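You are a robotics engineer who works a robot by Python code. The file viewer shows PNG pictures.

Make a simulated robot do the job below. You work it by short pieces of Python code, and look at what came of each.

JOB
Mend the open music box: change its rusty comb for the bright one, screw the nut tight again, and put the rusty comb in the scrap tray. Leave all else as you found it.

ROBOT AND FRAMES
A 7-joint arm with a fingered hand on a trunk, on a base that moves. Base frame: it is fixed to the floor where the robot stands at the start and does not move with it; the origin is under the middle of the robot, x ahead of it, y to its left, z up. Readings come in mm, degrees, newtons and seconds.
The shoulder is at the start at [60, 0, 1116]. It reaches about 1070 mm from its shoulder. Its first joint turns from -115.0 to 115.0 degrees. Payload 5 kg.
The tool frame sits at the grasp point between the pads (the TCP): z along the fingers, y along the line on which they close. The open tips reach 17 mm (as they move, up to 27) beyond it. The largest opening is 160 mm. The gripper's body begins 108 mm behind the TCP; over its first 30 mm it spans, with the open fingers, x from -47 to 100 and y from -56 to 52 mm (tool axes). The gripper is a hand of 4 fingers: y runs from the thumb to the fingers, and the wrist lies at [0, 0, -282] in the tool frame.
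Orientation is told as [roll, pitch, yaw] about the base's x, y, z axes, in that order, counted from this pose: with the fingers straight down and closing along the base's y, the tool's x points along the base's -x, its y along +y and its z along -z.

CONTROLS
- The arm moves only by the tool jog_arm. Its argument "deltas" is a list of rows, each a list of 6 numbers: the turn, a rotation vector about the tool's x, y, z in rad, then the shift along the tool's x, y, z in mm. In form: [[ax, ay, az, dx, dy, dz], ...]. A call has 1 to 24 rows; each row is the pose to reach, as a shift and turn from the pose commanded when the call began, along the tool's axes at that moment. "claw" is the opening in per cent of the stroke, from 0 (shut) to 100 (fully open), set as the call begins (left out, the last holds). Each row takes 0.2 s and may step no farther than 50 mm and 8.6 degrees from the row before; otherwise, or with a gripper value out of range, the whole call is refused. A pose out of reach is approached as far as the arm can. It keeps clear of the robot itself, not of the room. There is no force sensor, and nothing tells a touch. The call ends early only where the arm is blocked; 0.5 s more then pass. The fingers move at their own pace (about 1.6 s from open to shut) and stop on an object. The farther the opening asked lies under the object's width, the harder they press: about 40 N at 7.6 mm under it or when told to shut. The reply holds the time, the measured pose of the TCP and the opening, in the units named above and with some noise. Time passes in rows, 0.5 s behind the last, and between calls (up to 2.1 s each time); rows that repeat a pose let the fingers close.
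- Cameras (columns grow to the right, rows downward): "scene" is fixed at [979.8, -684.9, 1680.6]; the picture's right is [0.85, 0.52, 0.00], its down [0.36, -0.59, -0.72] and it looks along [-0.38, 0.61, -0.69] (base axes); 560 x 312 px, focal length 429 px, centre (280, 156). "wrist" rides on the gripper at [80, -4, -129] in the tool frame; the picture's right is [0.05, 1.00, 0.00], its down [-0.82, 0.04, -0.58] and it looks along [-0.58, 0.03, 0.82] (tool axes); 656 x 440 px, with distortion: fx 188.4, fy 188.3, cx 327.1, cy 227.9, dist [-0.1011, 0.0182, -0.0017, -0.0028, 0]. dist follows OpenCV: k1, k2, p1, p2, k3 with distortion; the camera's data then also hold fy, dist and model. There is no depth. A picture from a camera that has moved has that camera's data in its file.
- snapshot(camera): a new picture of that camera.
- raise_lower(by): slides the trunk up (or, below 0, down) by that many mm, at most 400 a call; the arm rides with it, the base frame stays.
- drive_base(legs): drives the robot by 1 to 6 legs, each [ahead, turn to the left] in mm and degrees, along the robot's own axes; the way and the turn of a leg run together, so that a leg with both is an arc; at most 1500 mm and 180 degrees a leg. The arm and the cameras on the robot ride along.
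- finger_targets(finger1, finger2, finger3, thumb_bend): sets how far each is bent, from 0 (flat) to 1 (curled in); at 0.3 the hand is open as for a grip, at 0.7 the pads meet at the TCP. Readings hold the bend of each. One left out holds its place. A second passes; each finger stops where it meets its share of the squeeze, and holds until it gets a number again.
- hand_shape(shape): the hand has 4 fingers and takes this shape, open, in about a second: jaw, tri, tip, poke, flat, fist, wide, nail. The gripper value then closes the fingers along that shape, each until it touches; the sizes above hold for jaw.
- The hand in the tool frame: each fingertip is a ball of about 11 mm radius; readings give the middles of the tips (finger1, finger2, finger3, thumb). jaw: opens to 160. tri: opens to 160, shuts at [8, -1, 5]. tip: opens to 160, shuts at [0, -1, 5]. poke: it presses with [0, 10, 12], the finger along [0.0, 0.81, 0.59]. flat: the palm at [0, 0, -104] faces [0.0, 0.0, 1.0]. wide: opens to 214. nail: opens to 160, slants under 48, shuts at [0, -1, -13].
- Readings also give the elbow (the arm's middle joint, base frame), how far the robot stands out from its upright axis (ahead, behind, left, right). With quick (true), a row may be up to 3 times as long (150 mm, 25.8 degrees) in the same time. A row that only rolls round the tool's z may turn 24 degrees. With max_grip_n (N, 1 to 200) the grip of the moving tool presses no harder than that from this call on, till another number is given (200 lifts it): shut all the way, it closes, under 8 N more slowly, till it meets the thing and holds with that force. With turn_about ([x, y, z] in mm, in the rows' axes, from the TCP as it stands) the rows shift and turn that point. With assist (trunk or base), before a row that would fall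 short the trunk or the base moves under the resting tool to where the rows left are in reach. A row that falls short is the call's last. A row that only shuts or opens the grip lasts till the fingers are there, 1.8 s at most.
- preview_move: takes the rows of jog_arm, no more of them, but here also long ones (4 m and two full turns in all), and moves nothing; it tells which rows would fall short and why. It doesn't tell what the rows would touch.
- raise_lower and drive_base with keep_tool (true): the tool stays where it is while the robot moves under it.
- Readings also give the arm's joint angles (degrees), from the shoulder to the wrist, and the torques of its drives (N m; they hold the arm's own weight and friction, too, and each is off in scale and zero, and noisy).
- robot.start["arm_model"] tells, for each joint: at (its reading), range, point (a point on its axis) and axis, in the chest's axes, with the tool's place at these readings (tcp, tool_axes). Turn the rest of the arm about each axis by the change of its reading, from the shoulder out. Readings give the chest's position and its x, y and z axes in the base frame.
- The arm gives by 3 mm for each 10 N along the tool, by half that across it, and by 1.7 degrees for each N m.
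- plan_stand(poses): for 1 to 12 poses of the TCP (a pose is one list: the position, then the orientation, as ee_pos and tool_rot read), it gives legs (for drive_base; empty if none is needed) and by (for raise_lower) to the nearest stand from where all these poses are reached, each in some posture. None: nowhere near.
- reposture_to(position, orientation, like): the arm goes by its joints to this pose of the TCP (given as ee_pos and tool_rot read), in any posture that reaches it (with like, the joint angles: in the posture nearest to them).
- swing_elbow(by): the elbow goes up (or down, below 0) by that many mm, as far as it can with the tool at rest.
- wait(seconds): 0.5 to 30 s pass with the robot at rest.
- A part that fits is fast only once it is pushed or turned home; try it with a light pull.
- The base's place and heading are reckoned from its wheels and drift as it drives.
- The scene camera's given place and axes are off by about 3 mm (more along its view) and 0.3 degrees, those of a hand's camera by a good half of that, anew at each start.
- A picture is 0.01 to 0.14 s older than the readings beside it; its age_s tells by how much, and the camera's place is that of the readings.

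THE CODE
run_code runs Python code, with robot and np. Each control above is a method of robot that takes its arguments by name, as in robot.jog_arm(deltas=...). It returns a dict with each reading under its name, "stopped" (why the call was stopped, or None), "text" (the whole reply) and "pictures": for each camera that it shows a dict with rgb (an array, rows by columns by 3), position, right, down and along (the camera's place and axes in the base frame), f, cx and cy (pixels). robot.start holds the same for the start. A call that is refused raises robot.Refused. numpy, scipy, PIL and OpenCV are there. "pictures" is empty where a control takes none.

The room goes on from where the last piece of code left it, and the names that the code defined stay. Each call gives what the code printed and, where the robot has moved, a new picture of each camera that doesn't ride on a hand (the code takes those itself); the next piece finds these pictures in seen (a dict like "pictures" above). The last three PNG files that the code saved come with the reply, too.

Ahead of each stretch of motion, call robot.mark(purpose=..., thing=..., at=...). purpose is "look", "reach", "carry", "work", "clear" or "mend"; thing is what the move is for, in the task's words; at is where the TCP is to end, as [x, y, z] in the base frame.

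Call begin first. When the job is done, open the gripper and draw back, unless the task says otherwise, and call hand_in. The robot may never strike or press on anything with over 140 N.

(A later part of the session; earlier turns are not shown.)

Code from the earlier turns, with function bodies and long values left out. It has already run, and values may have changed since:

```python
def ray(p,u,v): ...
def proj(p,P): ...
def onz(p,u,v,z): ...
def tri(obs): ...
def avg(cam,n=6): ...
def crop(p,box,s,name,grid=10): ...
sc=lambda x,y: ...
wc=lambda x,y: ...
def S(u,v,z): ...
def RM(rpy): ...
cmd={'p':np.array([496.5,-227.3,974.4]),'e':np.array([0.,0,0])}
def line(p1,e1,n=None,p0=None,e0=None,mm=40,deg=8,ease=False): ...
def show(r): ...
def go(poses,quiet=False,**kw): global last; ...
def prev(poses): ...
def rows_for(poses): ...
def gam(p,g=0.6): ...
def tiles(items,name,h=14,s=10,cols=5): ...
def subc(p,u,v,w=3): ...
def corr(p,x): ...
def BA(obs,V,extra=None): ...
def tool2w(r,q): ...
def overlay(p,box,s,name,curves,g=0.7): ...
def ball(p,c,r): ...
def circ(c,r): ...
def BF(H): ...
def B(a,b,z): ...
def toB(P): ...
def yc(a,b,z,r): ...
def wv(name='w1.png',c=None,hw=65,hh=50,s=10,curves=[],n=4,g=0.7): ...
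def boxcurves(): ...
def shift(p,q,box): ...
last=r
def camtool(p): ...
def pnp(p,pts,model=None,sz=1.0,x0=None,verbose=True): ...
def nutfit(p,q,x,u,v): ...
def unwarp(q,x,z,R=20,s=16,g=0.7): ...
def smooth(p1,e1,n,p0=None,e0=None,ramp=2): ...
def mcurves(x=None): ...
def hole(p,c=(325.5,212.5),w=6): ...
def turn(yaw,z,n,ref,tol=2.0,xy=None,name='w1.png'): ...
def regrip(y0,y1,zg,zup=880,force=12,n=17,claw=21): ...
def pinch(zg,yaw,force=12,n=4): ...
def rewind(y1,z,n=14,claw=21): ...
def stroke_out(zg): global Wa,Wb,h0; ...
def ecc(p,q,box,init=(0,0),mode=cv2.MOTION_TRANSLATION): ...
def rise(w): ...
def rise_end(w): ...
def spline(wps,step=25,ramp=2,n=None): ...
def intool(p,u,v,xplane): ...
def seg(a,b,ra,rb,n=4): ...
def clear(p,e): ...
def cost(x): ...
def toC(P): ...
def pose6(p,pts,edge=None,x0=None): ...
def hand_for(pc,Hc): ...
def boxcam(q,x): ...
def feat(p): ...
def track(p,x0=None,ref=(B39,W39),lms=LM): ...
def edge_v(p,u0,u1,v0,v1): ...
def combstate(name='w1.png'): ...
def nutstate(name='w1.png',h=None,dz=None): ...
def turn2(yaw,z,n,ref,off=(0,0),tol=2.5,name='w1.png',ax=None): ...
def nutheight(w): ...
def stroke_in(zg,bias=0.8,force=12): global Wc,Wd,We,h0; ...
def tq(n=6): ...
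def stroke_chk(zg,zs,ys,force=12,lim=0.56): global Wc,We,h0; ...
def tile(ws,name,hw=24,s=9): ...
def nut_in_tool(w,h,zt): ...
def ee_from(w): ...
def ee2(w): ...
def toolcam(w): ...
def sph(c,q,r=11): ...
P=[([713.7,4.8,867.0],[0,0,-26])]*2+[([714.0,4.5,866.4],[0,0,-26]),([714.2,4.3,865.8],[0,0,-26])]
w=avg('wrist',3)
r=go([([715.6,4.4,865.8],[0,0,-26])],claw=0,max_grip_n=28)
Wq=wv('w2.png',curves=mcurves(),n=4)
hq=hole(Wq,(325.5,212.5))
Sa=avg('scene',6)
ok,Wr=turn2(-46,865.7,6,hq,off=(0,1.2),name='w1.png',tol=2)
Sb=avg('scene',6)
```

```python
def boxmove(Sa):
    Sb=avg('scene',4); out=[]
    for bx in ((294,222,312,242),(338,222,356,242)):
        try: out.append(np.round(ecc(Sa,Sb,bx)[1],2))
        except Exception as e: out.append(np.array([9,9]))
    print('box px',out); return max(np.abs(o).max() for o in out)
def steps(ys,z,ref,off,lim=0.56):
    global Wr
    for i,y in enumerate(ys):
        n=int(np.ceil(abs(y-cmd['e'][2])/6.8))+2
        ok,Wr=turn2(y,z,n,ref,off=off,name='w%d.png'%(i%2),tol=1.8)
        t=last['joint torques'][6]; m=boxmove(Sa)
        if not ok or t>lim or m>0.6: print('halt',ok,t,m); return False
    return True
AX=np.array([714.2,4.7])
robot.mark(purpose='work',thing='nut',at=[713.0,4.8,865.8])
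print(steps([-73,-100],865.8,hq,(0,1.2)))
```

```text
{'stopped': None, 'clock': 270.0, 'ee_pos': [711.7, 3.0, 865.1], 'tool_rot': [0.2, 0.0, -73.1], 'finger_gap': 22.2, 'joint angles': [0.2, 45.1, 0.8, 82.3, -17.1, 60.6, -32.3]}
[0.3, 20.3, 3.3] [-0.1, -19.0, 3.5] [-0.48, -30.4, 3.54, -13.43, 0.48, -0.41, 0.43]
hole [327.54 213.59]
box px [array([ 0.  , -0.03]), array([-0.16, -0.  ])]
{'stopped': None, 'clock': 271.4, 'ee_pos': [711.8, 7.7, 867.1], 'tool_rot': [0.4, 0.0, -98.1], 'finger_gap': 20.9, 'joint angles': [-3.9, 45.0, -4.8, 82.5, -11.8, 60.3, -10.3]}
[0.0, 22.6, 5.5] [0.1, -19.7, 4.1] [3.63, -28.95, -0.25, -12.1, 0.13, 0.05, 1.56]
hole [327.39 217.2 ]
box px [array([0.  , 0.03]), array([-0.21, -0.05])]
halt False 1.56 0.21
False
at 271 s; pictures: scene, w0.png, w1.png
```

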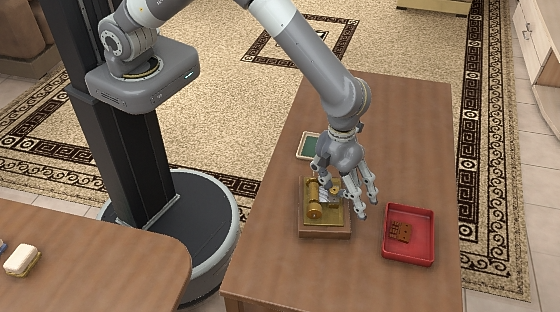

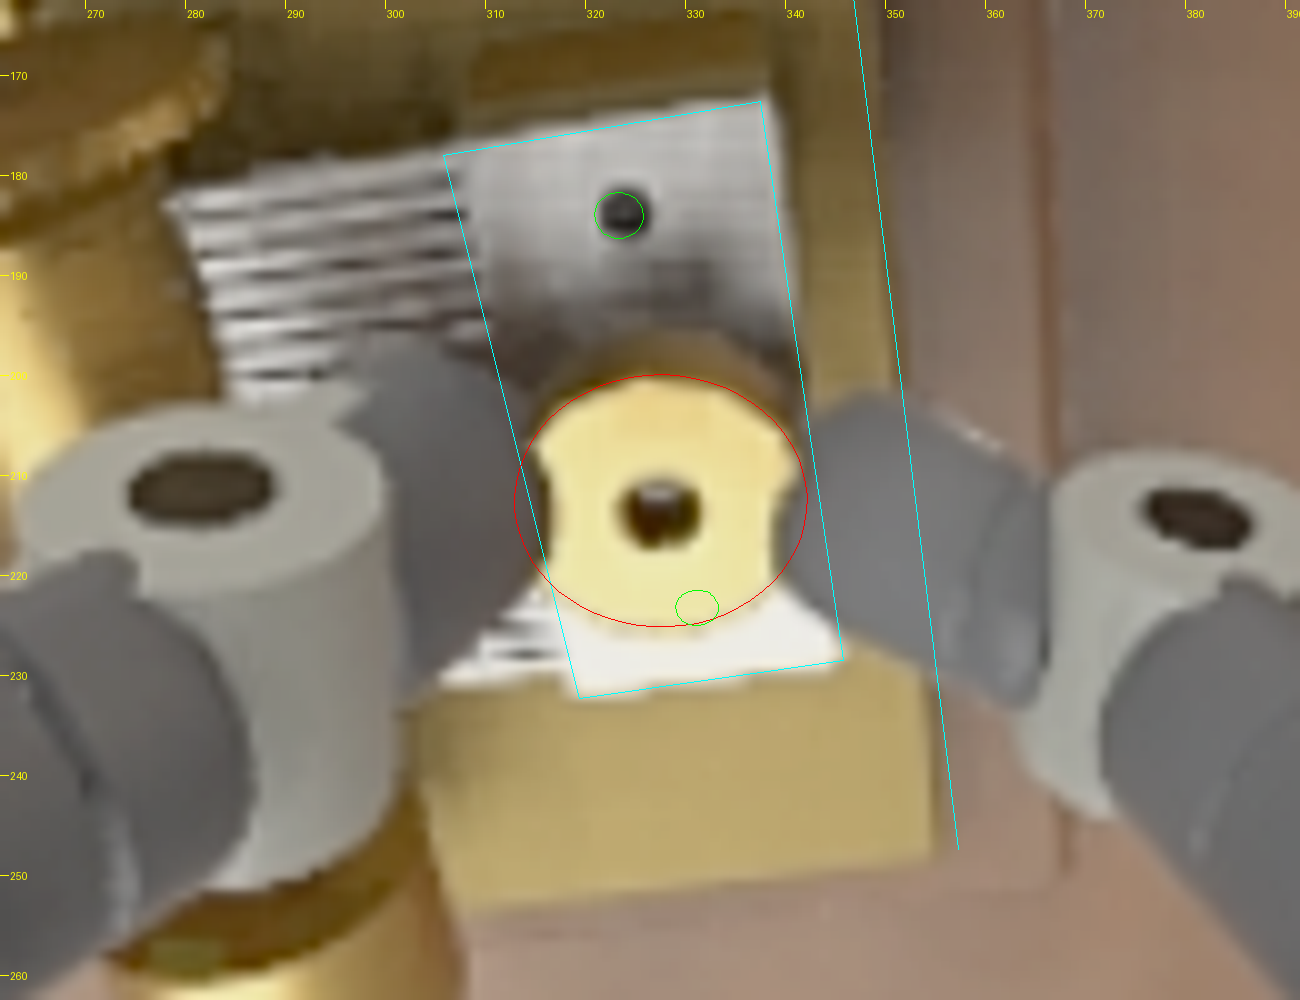

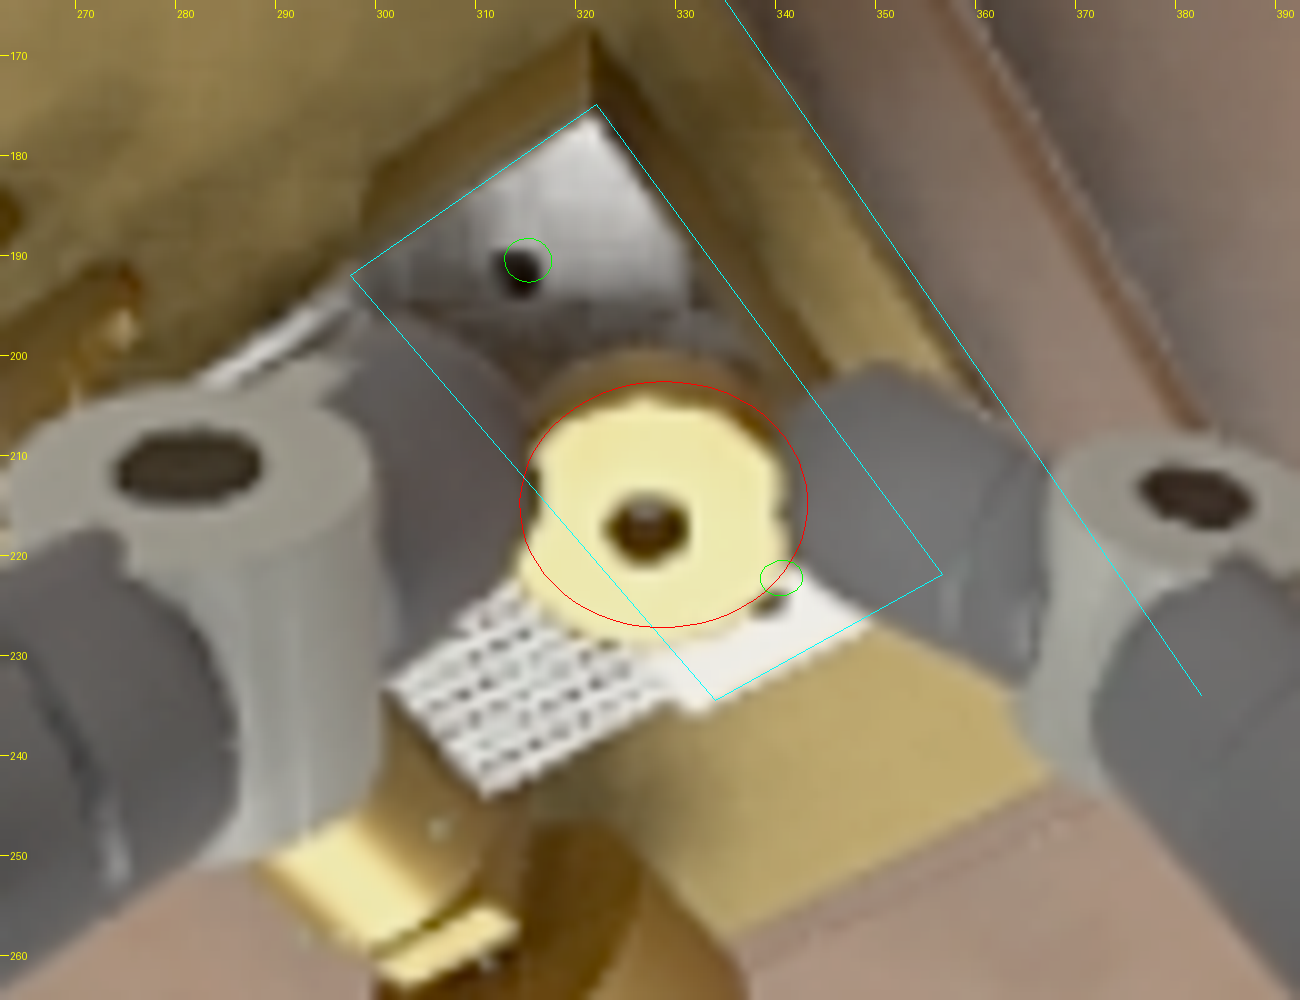

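```python
N=np.array([714.0,4.1,861.7]); AX=np.array([714.0,4.0])
robot.mark(purpose='mend',thing='nut',at=[N[0],N[1],867.8])
P=[(cmd['p']+[0,0,0.5],[0,0,-97]),([713.6,4.2,868.0],[0,0,-94]),([714.0,4.0,869.0],[0,0,-88])]
P+=smooth([714.6,4.6,868.2],[0,0,4],8,p0=P[-1][0],e0=P[-1][1],ramp=2)
r=go(P,claw=21); print(r['fingertips'],r['joint torques'])
Wm2=wv('w2.png',curves=mcurves(),n=8); z,h0,xb=nutheight(Wm2); print(ee2(Wm2),ee2(Wm2)-xb[:3]); boxmove(Sa)
```

```text
{'stopped': None, 'clock': 274.0, 'ee_pos': [717.1, 5.2, 868.1], 'tool_rot': [0.1, -0.8, 4.0], 'finger_gap': 35.6, 'joint angles': [11.1, 46.5, 17.5, 81.7, -32.4, 61.9, -100.1]}
[[30.4, 123.7, -15.2], [0.3, 30.2, 6.7], [-29.6, 124.8, -14.9], [0.0, -30.1, 3.5]] [2.59, -29.63, 3.85, -7.86, -0.25, 1.94, 0.19]
track [713.97   7.62   1.51  29.32] [0.02, 0.04, 0.04, 0.42, 0.37, 0.02]
nut top 864.04 miss 0.33 px [326.19 208.17]
[718.79   7.52 868.97] [  4.82  -0.1  867.45]
box px [array([-0.11, -0.03]), array([-0.25, -0.04])]
at 274 s; pictures: scene, w2.png
```

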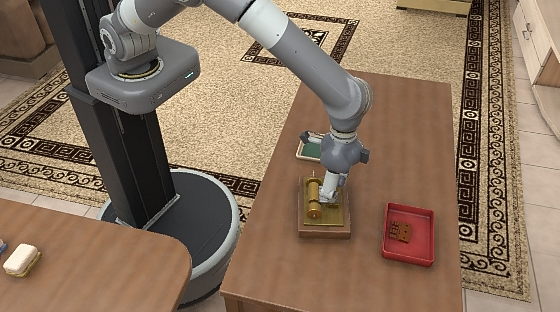

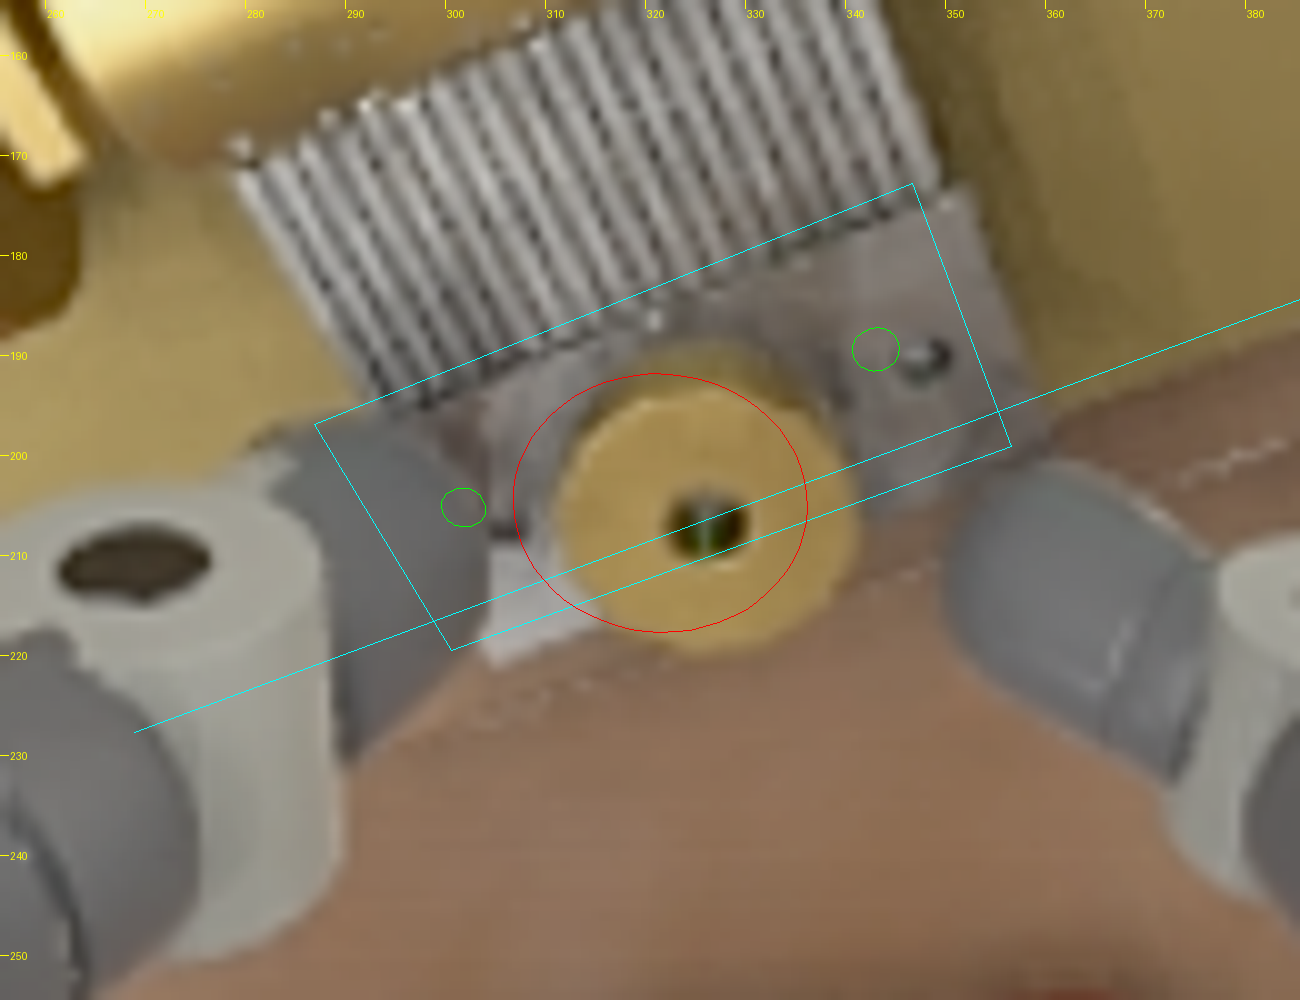

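```python
robot.mark(purpose='mend',thing='nut',at=[N[0],N[1],867.6])
P=[([714.6,4.6,868.8],[1,0,0]),([714.4,4.5,869.0],[2.5,0,-6]),([714.2,4.4,868.6],[3.5,0,-13]),([714.0,4.3,868.0],[4,0,-18]),([714.0,4.3,867.6],[4,0,-20])]
r=go(P); print(r['fingertips'],r['joint torques'])
Wm3=wv('w2.png',curves=mcurves(),n=8); h=hole(Wm3,(325.5,212.5)); print(h,ee2(Wm3)); boxmove(Sa)
```

```text
{'stopped': None, 'clock': 275.5, 'ee_pos': [712.3, 4.5, 868.1], 'tool_rot': [3.7, -0.2, -19.9], 'finger_gap': 34.3, 'joint angles': [11.1, 45.2, 14.8, 83.7, -24.7, 58.8, -81.0]}
[[30.4, 123.7, -15.2], [0.3, 26.8, 5.8], [-29.6, 124.8, -14.9], [0.0, -30.1, 3.5]] [0.65, -29.46, 5.2, -11.46, 0.31, -0.04, 0.38]
[326.44 211.87] [713.01   4.88 866.55]
box px [array([ 0.04, -0.  ]), array([-0.3 , -0.23])]
at 275 s; pictures: scene, w2.png
```

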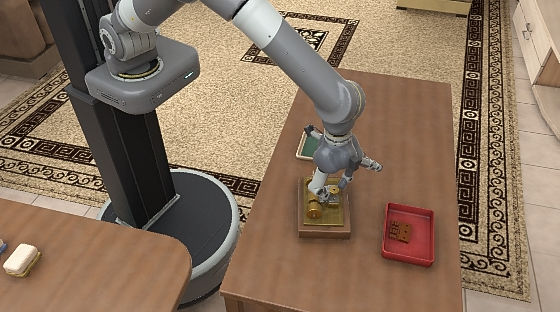

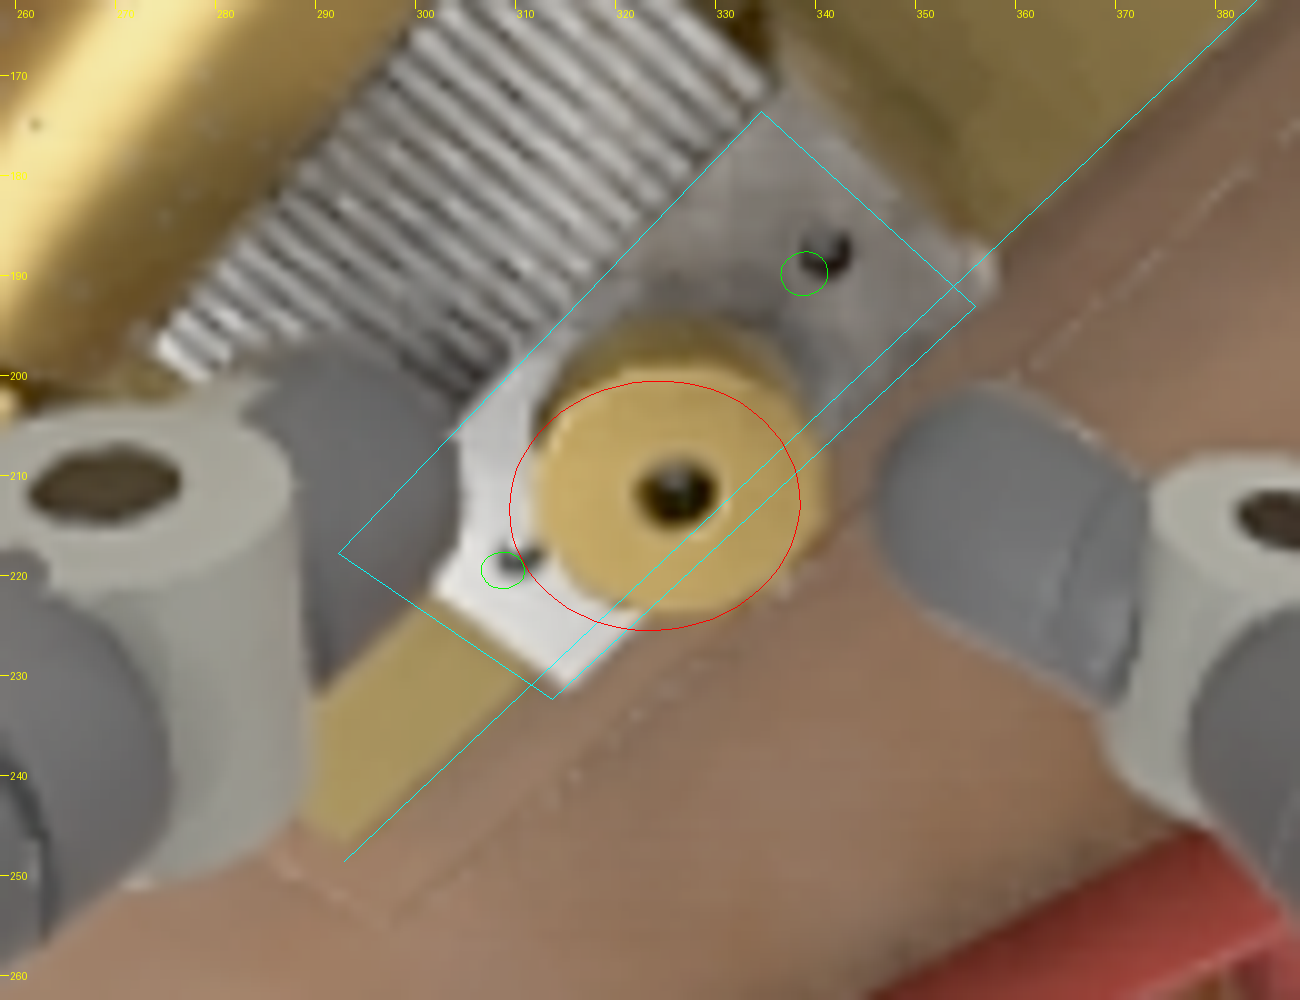

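```python
def turn3(yaw,z,ref,off=(0,0.5),name='w1.png',tol=1.8,rate=6.8):
    y0=cmd['e'][2]; z0=cmd['p'][2]; n=int(np.ceil(abs(yaw-y0)/rate))+1
    w=np.array([min(1,(i+1)/2,(n-i)/2) for i in range(n)]); t=np.cumsum(w)/w.sum()
    c0=cmd['p'][:2]+(RM([0,0,y0])@np.r_[off,0])[:2]; P=[]
    for s in t:
        y=y0+(yaw-y0)*s; c=c0+(AX-c0)*min(1,2*s)
        P.append((np.r_[c-(RM([0,0,y])@np.r_[off,0])[:2],z0+(z-z0)*min(1,2*s)],np.array([cmd['e'][0],0,y])))
    r=go(P); print(r['fingertips'][1],r['fingertips'][3],r['joint torques'])
    w=wv(name,curves=mcurves()); h=hole(w,ref); print('hole',h)
    m=boxmove(Sa)
    return bool(np.linalg.norm(h-ref)<tol and r['joint torques'][6]<0.58 and m<0.7 and not r['stopped']),w
AX=np.array([713.7,4.4])
robot.mark(purpose='work',thing='nut',at=[713.2,4.5,867.6])
r=go([([714.0,4.4,867.7],[4,0,-20])]*2,claw=0,max_grip_n=25); print(r['bend'],r['fingertips'],r['joint torques'])
Wq=wv('w2.png',curves=mcurves(),n=4); hq=hole(Wq,(326,212.5)); print(hq,ee2(Wq))
gap=r['fingertips'][1][1]-r['fingertips'][3][1]
if gap<43 and abs(hq[1]-212)<1.8:
    for i,y in enumerate((-47,-74,-100)):
        ok,Wr=turn3(y,867.6,hq,name='w%d.png'%(i%2))
        if not ok: print('halt'); break
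```

```text
{'stopped': None, 'clock': 277.2, 'ee_pos': [712.0, 4.0, 867.7], 'tool_rot': [3.5, -0.1, -20.0], 'finger_gap': 20.5, 'joint angles': [10.8, 45.2, 14.5, 83.6, -25.0, 59.1, -80.7]}
[0.16, 0.65, 0.16, 0.65] [[29.8, 109.3, -2.5], [0.2, 20.1, 5.1], [-30.5, 108.9, -2.9], [0.2, -20.4, 3.6]] [-0.35, -30.45, 5.55, -13.24, 0.4, -0.35, 0.35]
[327.01 212.45] [713.     3.63 867.22]
{'stopped': None, 'clock': 278.5, 'ee_pos': [711.6, 3.2, 866.4], 'tool_rot': [4.1, 0.0, -46.9], 'finger_gap': 20.4, 'joint angles': [6.8, 43.5, 8.5, 85.9, -18.8, 55.2, -55.9]}
[0.2, 20.1, 5.1] [0.2, -19.7, 3.3] [-0.06, -30.02, 4.15, -10.84, 0.35, 0.71, 0.43]
hole [326.81 212.79]
box px [array([-0.02,  0.01]), array([-0.31, -0.15])]
{'stopped': None, 'clock': 279.8, 'ee_pos': [711.2, 3.3, 866.3], 'tool_rot': [4.0, 0.0, -74.1], 'finger_gap': 20.4, 'joint angles': [1.0, 42.7, 1.2, 86.9, -13.9, 53.6, -30.5]}
[0.2, 20.1, 5.1] [0.2, -19.7, 3.3] [-0.52, -29.96, 3.46, -12.77, 0.35, -0.23, 0.44]
hole [326.79 212.88]
box px [array([0.05, 0.01]), array([-0.42, -0.11])]
{'stopped': None, 'clock': 281.0, 'ee_pos': [709.9, 3.4, 865.9], 'tool_rot': [3.9, 0.0, -99.9], 'finger_gap': 20.4, 'joint angles': [-4.9, 42.8, -6.1, 86.9, -9.6, 53.7, -6.8]}
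[0.2, 20.1, 5.1] [0.2, -19.7, 3.3] [-0.05, -30.42, 2.16, -14.01, 0.25, -0.72, 0.44]
hole [326.65 212.29]
box px [array([ 0.04, -0.01]), array([-0.48, -0.18])]
at 281 s; pictures: scene, w2.png, w1.png, w0.png
```

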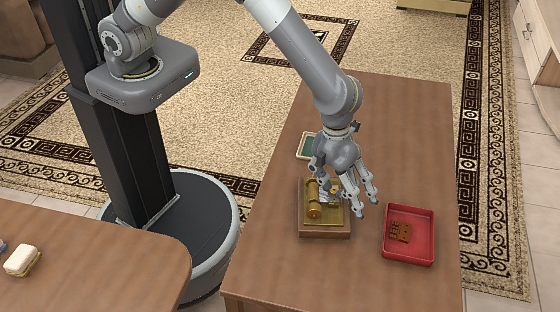

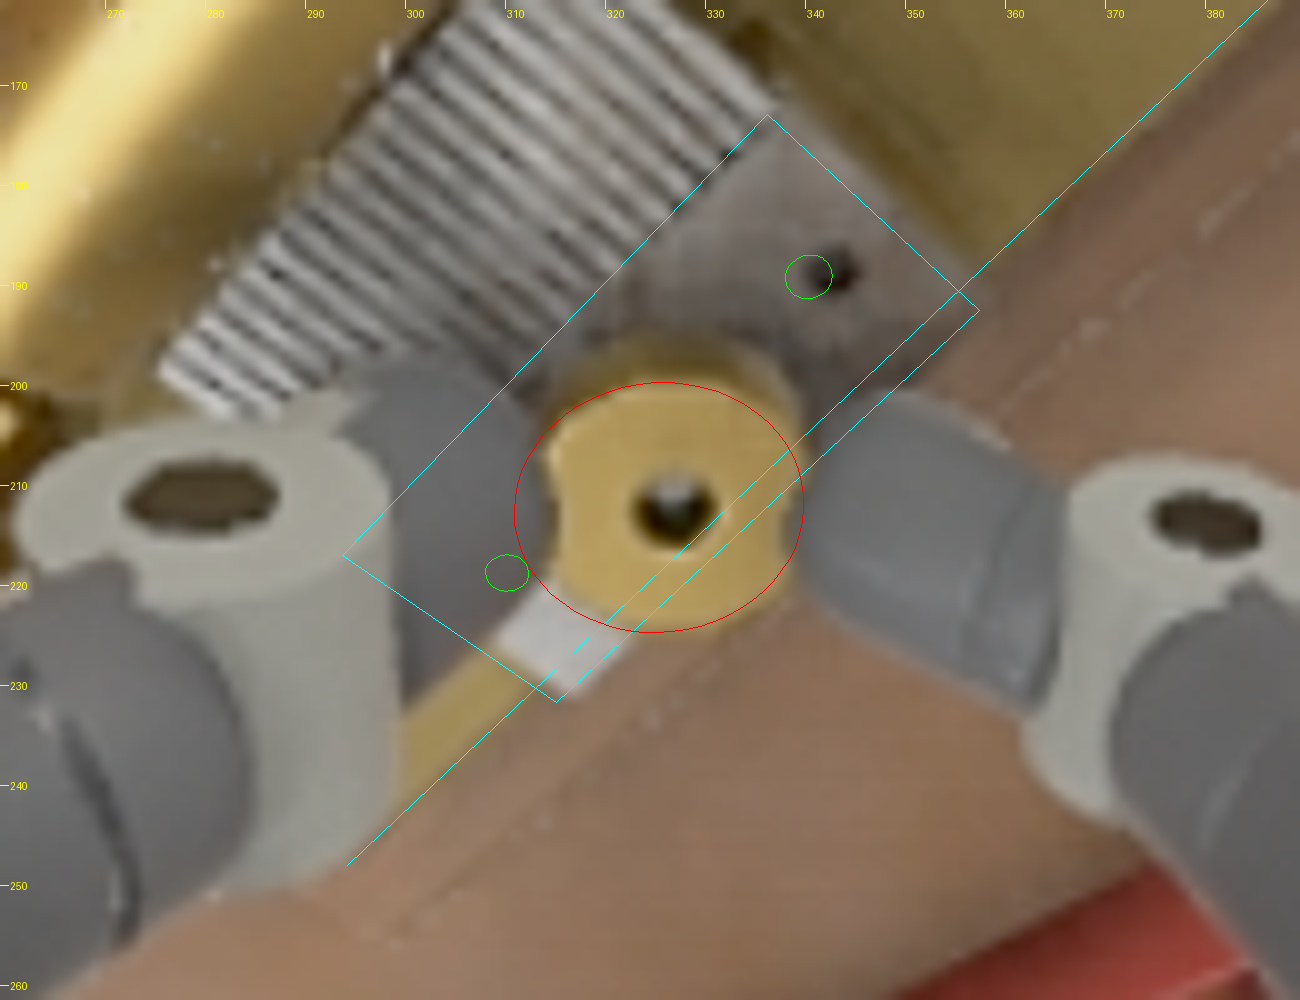

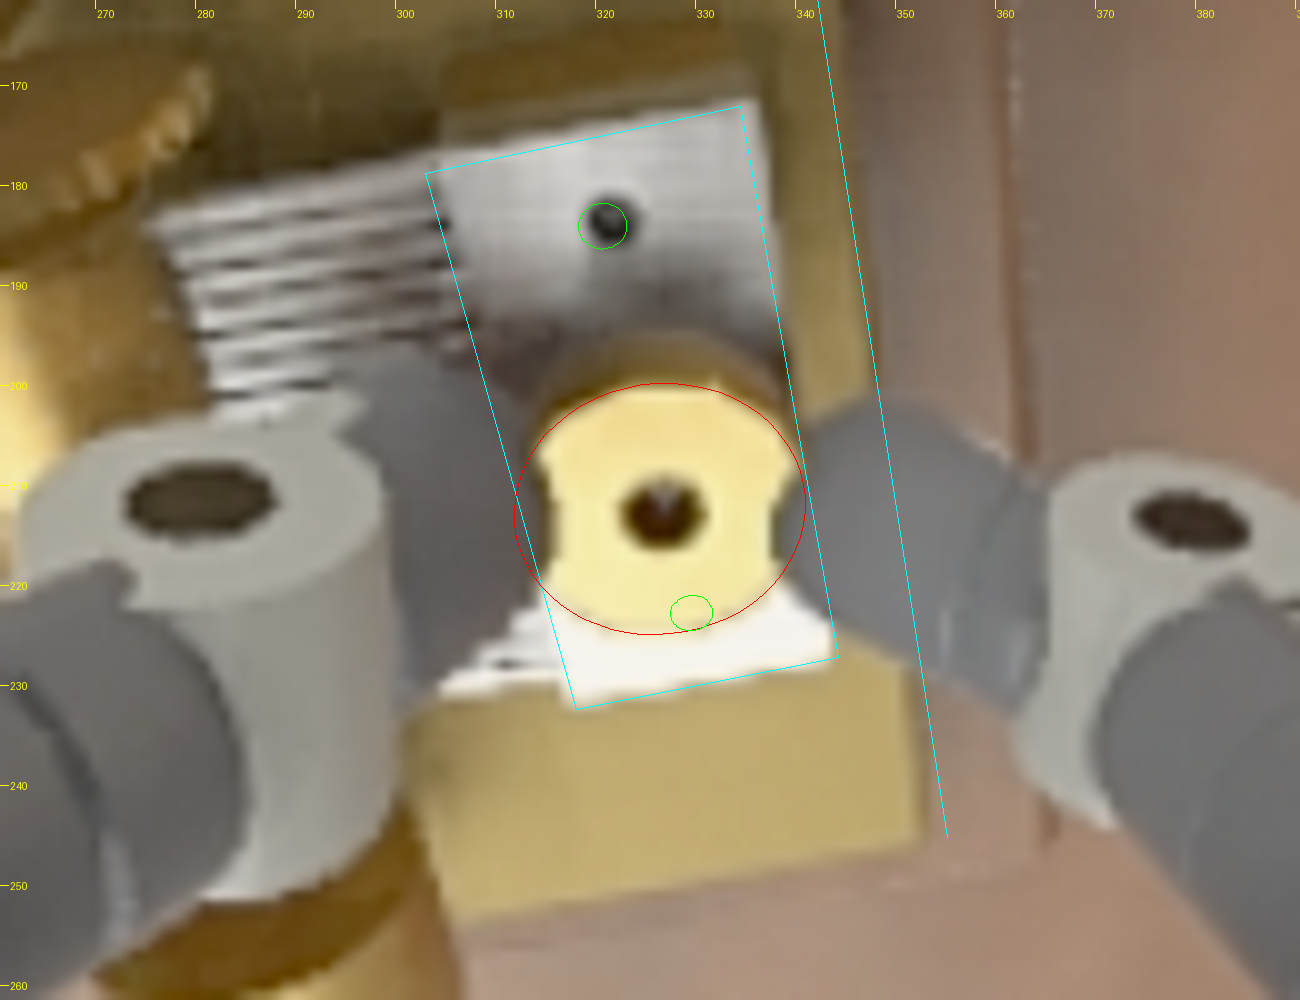

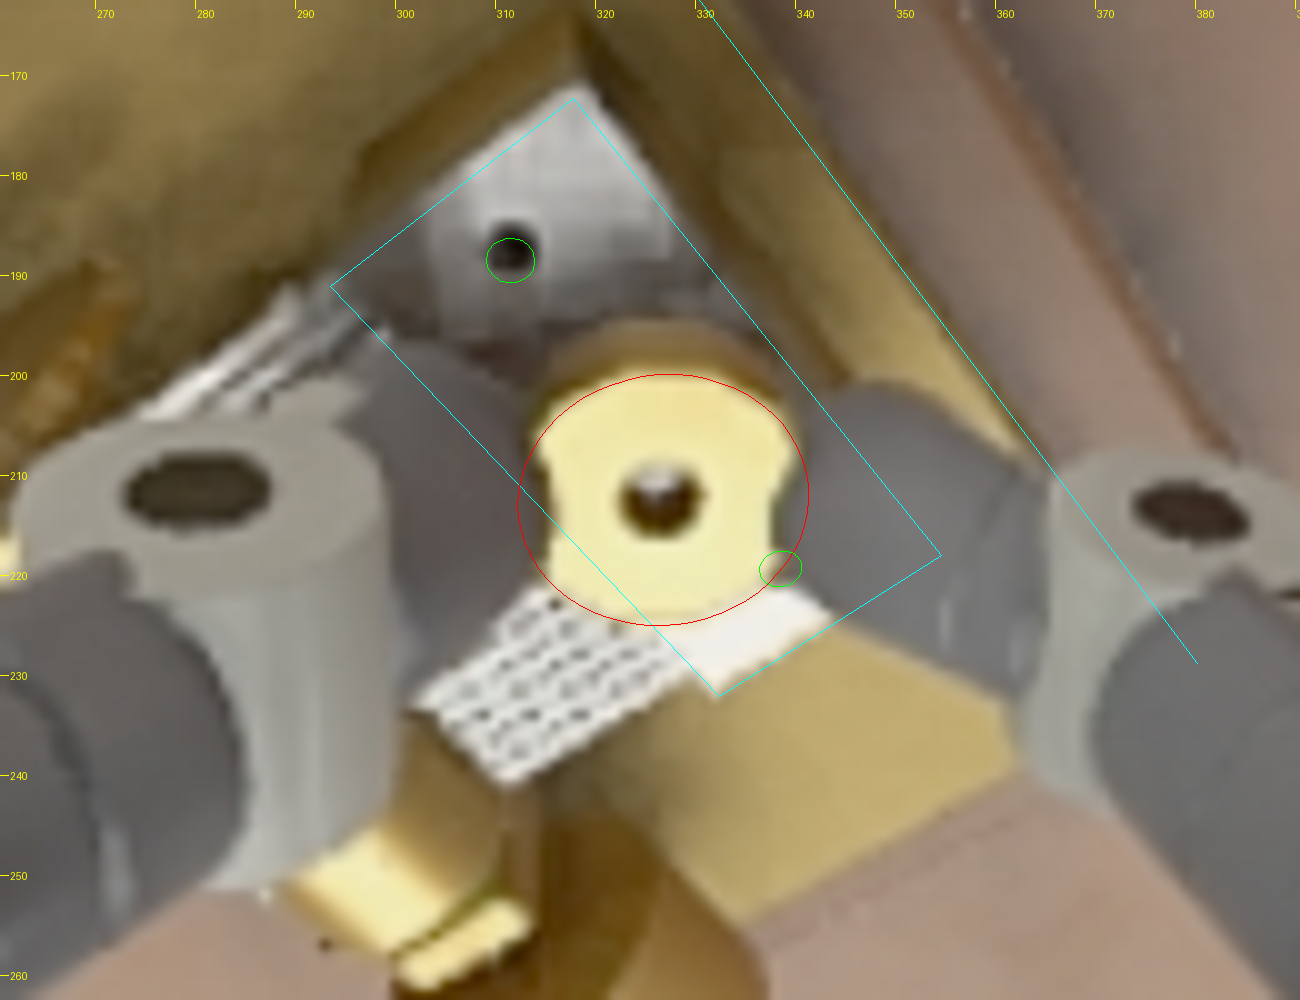

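```python
def stroke_low(force=25,ys=(-47,-74,-100)):
    global Wq,hq,Wr
    robot.mark(purpose='reach',thing='nut',at=[713.6,4.3,867.7])
    p0=cmd['p'].copy(); y0=cmd['e'][2]
    P=[(p0+[0,0,0.4],[4,0,y0])]*2
    P+=smooth([714.0,4.4,868.0],[4,0,-20],7,p0=P[-1][0],e0=P[-1][1],ramp=1)
    r=go(P,claw=21)
    w=avg('wrist',3); h=hole(w,(326,212)); print('open',h,r['joint torques'])
    dx=-(h[1]-212.0)*0.95; dy=(h[0]-326)*0.8
    pp=np.array([714.0,4.4,867.7])
    if abs(dx)>1.0 or abs(dy)>1.5:
        pp=pp+RM([0,0,-20])@np.array([dx+0.5*np.sign(dx),dy,0]); go([(pp,[4,0,-20])])
    robot.mark(purpose='work',thing='nut',at=[713.2,4.5,867.6])
    r=go([(pp,[4,0,-20])]*2,claw=0,max_grip_n=force); print(r['bend'],r['fingertips'],r['joint torques'])
    Wq=wv('w2.png',curves=mcurves(),n=4); hq=hole(Wq,(326,212.5)); print(hq,ee2(Wq))
    gap=r['fingertips'][1][1]-r['fingertips'][3][1]
    if not(gap<43.5 and abs(hq[1]-212)<1.8): print('bad pinch'); return False
    for i,y in enumerate(ys):
        ok,Wr=turn3(y,867.6,hq,name='w%d.png'%(i%2))
        if not ok: print('halt'); return False
    return True
Sa=avg('scene',6)
print(stroke_low())
```

```text
{'stopped': None, 'clock': 284.0, 'ee_pos': [710.7, 3.5, 867.0], 'tool_rot': [3.9, -0.2, -19.9], 'finger_gap': 33.6, 'joint angles': [11.2, 45.1, 15.0, 83.9, -25.0, 58.8, -80.7]}
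open [326.35 212.6 ] [1.44, -29.22, 5.05, -12.49, 0.07, -0.36, 0.38]
{'stopped': None, 'clock': 285.3, 'ee_pos': [712.7, 3.6, 865.2], 'tool_rot': [3.7, 0.2, -19.9], 'finger_gap': 20.8, 'joint angles': [11.2, 45.5, 15.0, 83.3, -25.1, 59.5, -81.2]}
[0.07, 0.65, 0.08, 0.65] [[29.3, 117.9, -9.7], [0.5, 20.2, 5.6], [-30.2, 117.7, -9.5], [-0.4, -21.2, 2.3]] [0.1, -29.21, 5.23, -12.33, 0.25, -0.14, 0.36]
[326.9  212.24] [712.3    4.69 866.84]
{'stopped': None, 'clock': 286.6, 'ee_pos': [711.2, 3.6, 866.0], 'tool_rot': [4.1, 0.0, -46.9], 'finger_gap': 20.0, 'joint angles': [6.8, 43.6, 8.7, 85.8, -19.2, 55.4, -55.5]}
[-0.1, 19.9, 6.2] [0.2, -20.2, 3.2] [0.25, -29.42, 4.38, -12.41, 0.27, -0.22, 0.44]
hole [326.88 212.92]
box px [array([-0.02,  0.06]), array([0.07, 0.06])]
{'stopped': None, 'clock': 288.0, 'ee_pos': [710.5, 2.8, 866.9], 'tool_rot': [3.8, 0.1, -74.4], 'finger_gap': 19.9, 'joint angles': [1.2, 42.8, 1.5, 86.7, -14.1, 53.9, -30.3]}
[-0.1, 19.9, 6.2] [0.2, -20.2, 3.2] [0.9, -29.84, 2.5, -12.83, 0.1, -0.28, 0.5]
hole [326.93 212.64]
box px [array([-0.03,  0.05]), array([0.03, 0.02])]
{'stopped': None, 'clock': 289.3, 'ee_pos': [710.5, 5.2, 867.2], 'tool_rot': [4.3, 0.1, -98.4], 'finger_gap': 19.0, 'joint angles': [-4.5, 42.5, -5.3, 87.4, -9.8, 53.0, -7.6]}
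[0.3, 20.8, 7.1] [-0.5, -20.7, 4.4] [4.7, -29.24, -0.62, -12.15, 0.05, -0.09, 1.38]
hole [326.75 214.45]
box px [array([-0.05,  0.01]), array([-0.03, -0.  ])]
halt
False
at 289 s; pictures: scene, w2.png, w1.png, w0.png
```

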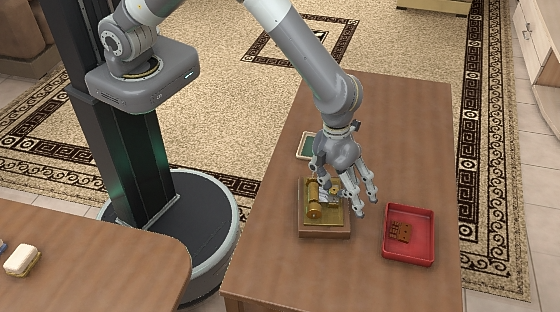

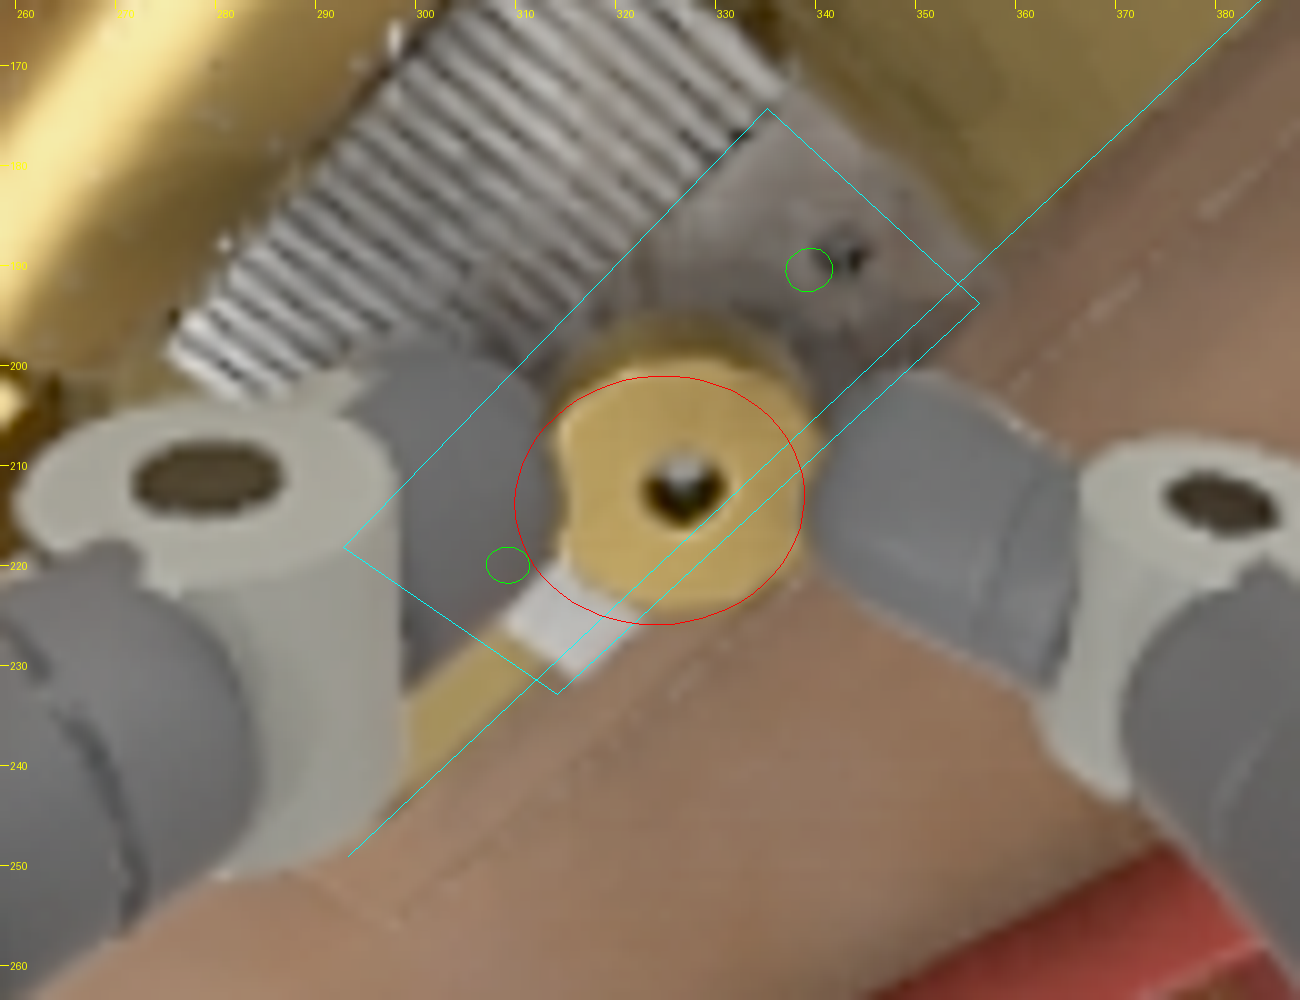

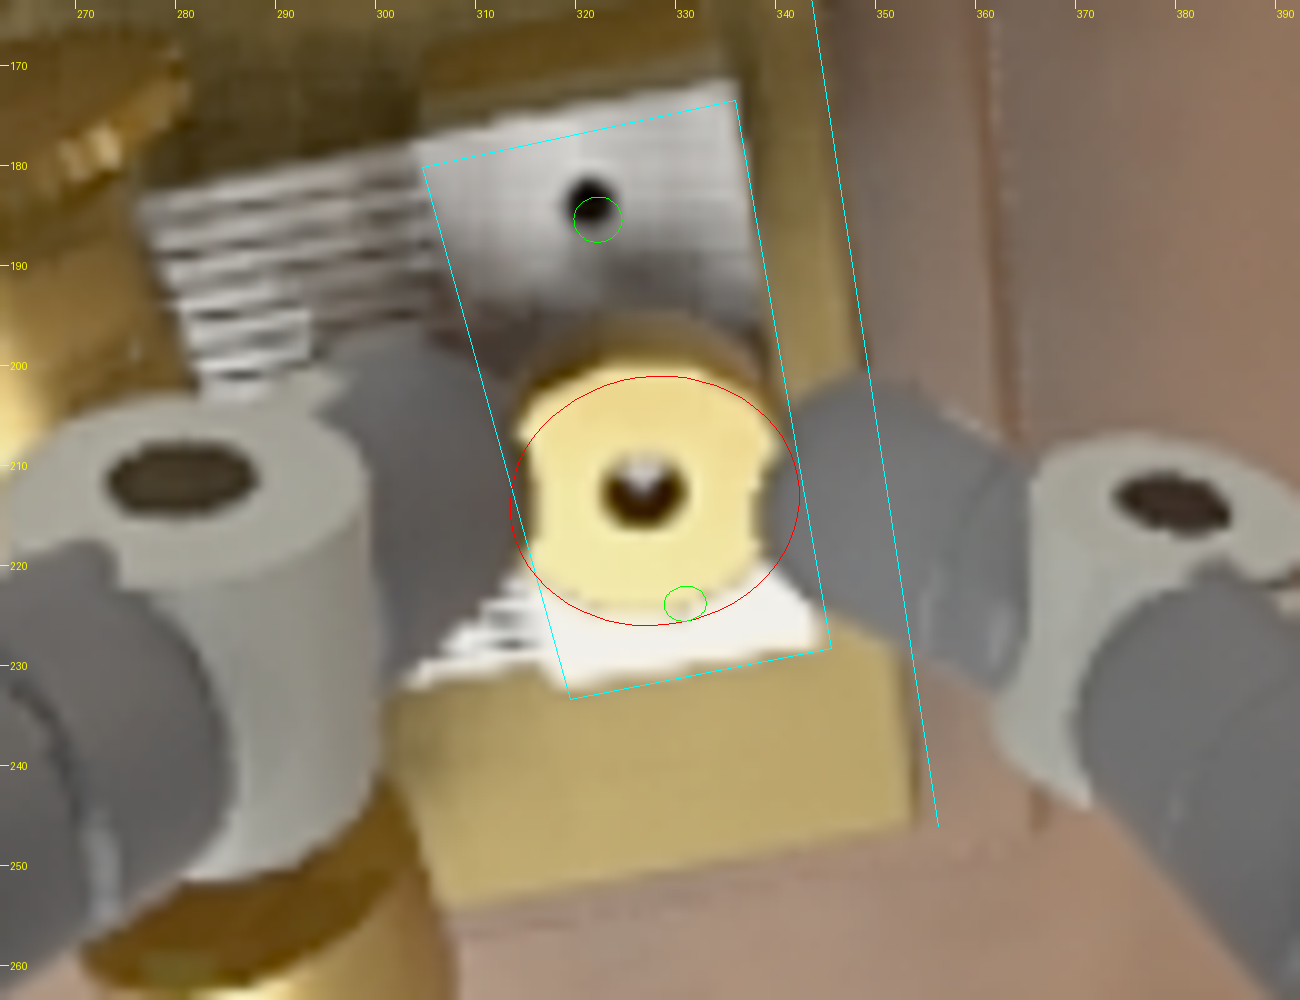

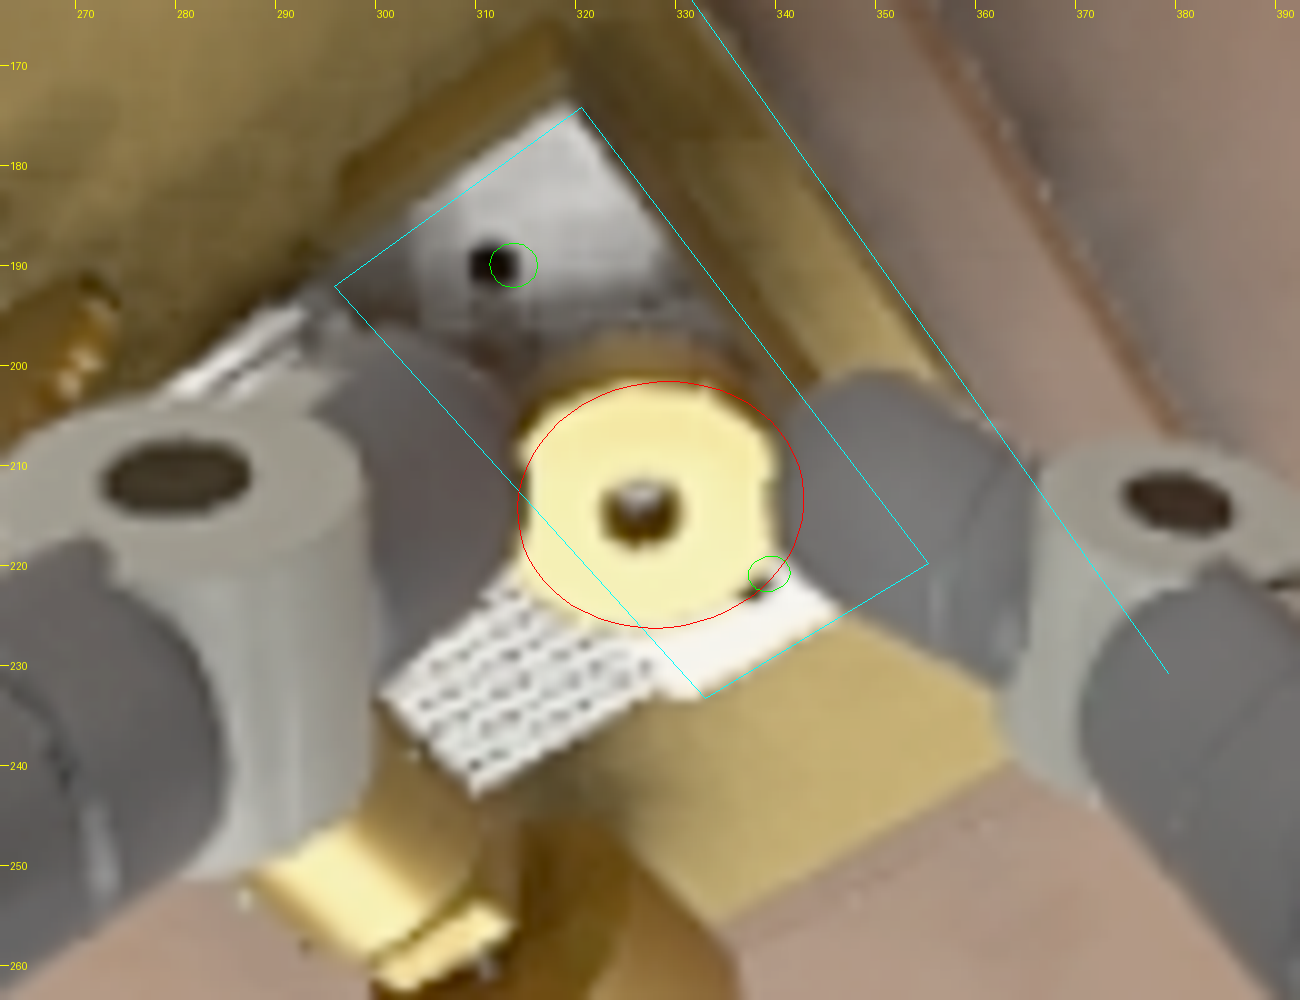

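```python
cmd_y=cmd['e'][2]
print(stroke_low(force=28,ys=(-34,-60,-85)))
```

```text
{'stopped': None, 'clock': 292.1, 'ee_pos': [713.4, 3.8, 868.8], 'tool_rot': [3.6, -0.1, -20.2], 'finger_gap': 32.1, 'joint angles': [11.3, 45.3, 15.1, 83.5, -25.3, 59.2, -80.6]}
open [326.68 211.32] [0.44, -29.73, 5.1, -11.99, 0.27, -0.22, 0.45]
{'stopped': None, 'clock': 293.5, 'ee_pos': [711.2, 3.3, 868.5], 'tool_rot': [3.5, 0.1, -20.4], 'finger_gap': 19.6, 'joint angles': [11.1, 45.3, 15.0, 83.5, -25.3, 59.3, -80.3]}
[0.12, 0.66, 0.12, 0.65] [[29.8, 112.0, -5.0], [-0.3, 18.7, 5.9], [-30.0, 112.9, -5.2], [0.1, -21.2, 3.8]] [0.83, -32.04, 6.12, -13.93, 0.15, -0.94, 0.22]
[326.37 212.66] [712.54   5.06 867.37]
{'stopped': None, 'clock': 294.8, 'ee_pos': [711.2, 2.9, 868.1], 'tool_rot': [3.9, 0.1, -34.0], 'finger_gap': 19.9, 'joint angles': [9.3, 44.4, 12.0, 84.8, -22.0, 57.1, -67.5]}
[-0.3, 19.8, 5.8] [0.3, -19.8, 2.7] [2.0, -30.28, 3.98, -11.72, -0.18, 0.13, 0.44]
hole [326.64 212.49]
box px [array([0.03, 0.06]), array([ 0.08, -0.  ])]
{'stopped': None, 'clock': 296.2, 'ee_pos': [710.7, 3.0, 868.0], 'tool_rot': [4.0, 0.2, -59.8], 'finger_gap': 19.9, 'joint angles': [4.5, 43.1, 5.7, 86.3, -16.8, 54.5, -43.5]}
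[0.0, 19.7, 6.2] [0.3, -19.8, 2.7] [0.88, -30.42, 3.44, -12.72, 0.18, -0.07, 0.46]
hole [326.54 212.71]
box px [array([0.05, 0.03]), array([0.04, 0.05])]
{'stopped': None, 'clock': 297.6, 'ee_pos': [711.2, 5.0, 867.1], 'tool_rot': [3.8, 0.2, -85.1], 'finger_gap': 19.9, 'joint angles': [-2.1, 42.8, -2.8, 86.9, -10.9, 53.5, -21.1]}
[0.0, 19.7, 6.2] [0.3, -19.8, 2.7] [-0.05, -30.66, 2.38, -14.11, 0.22, -0.95, 0.53]
hole [326.61 212.51]
box px [array([-0.02,  0.02]), array([ 0.04, -0.04])]
True
at 298 s; pictures: scene, w2.png, w1.png, w0.png
```

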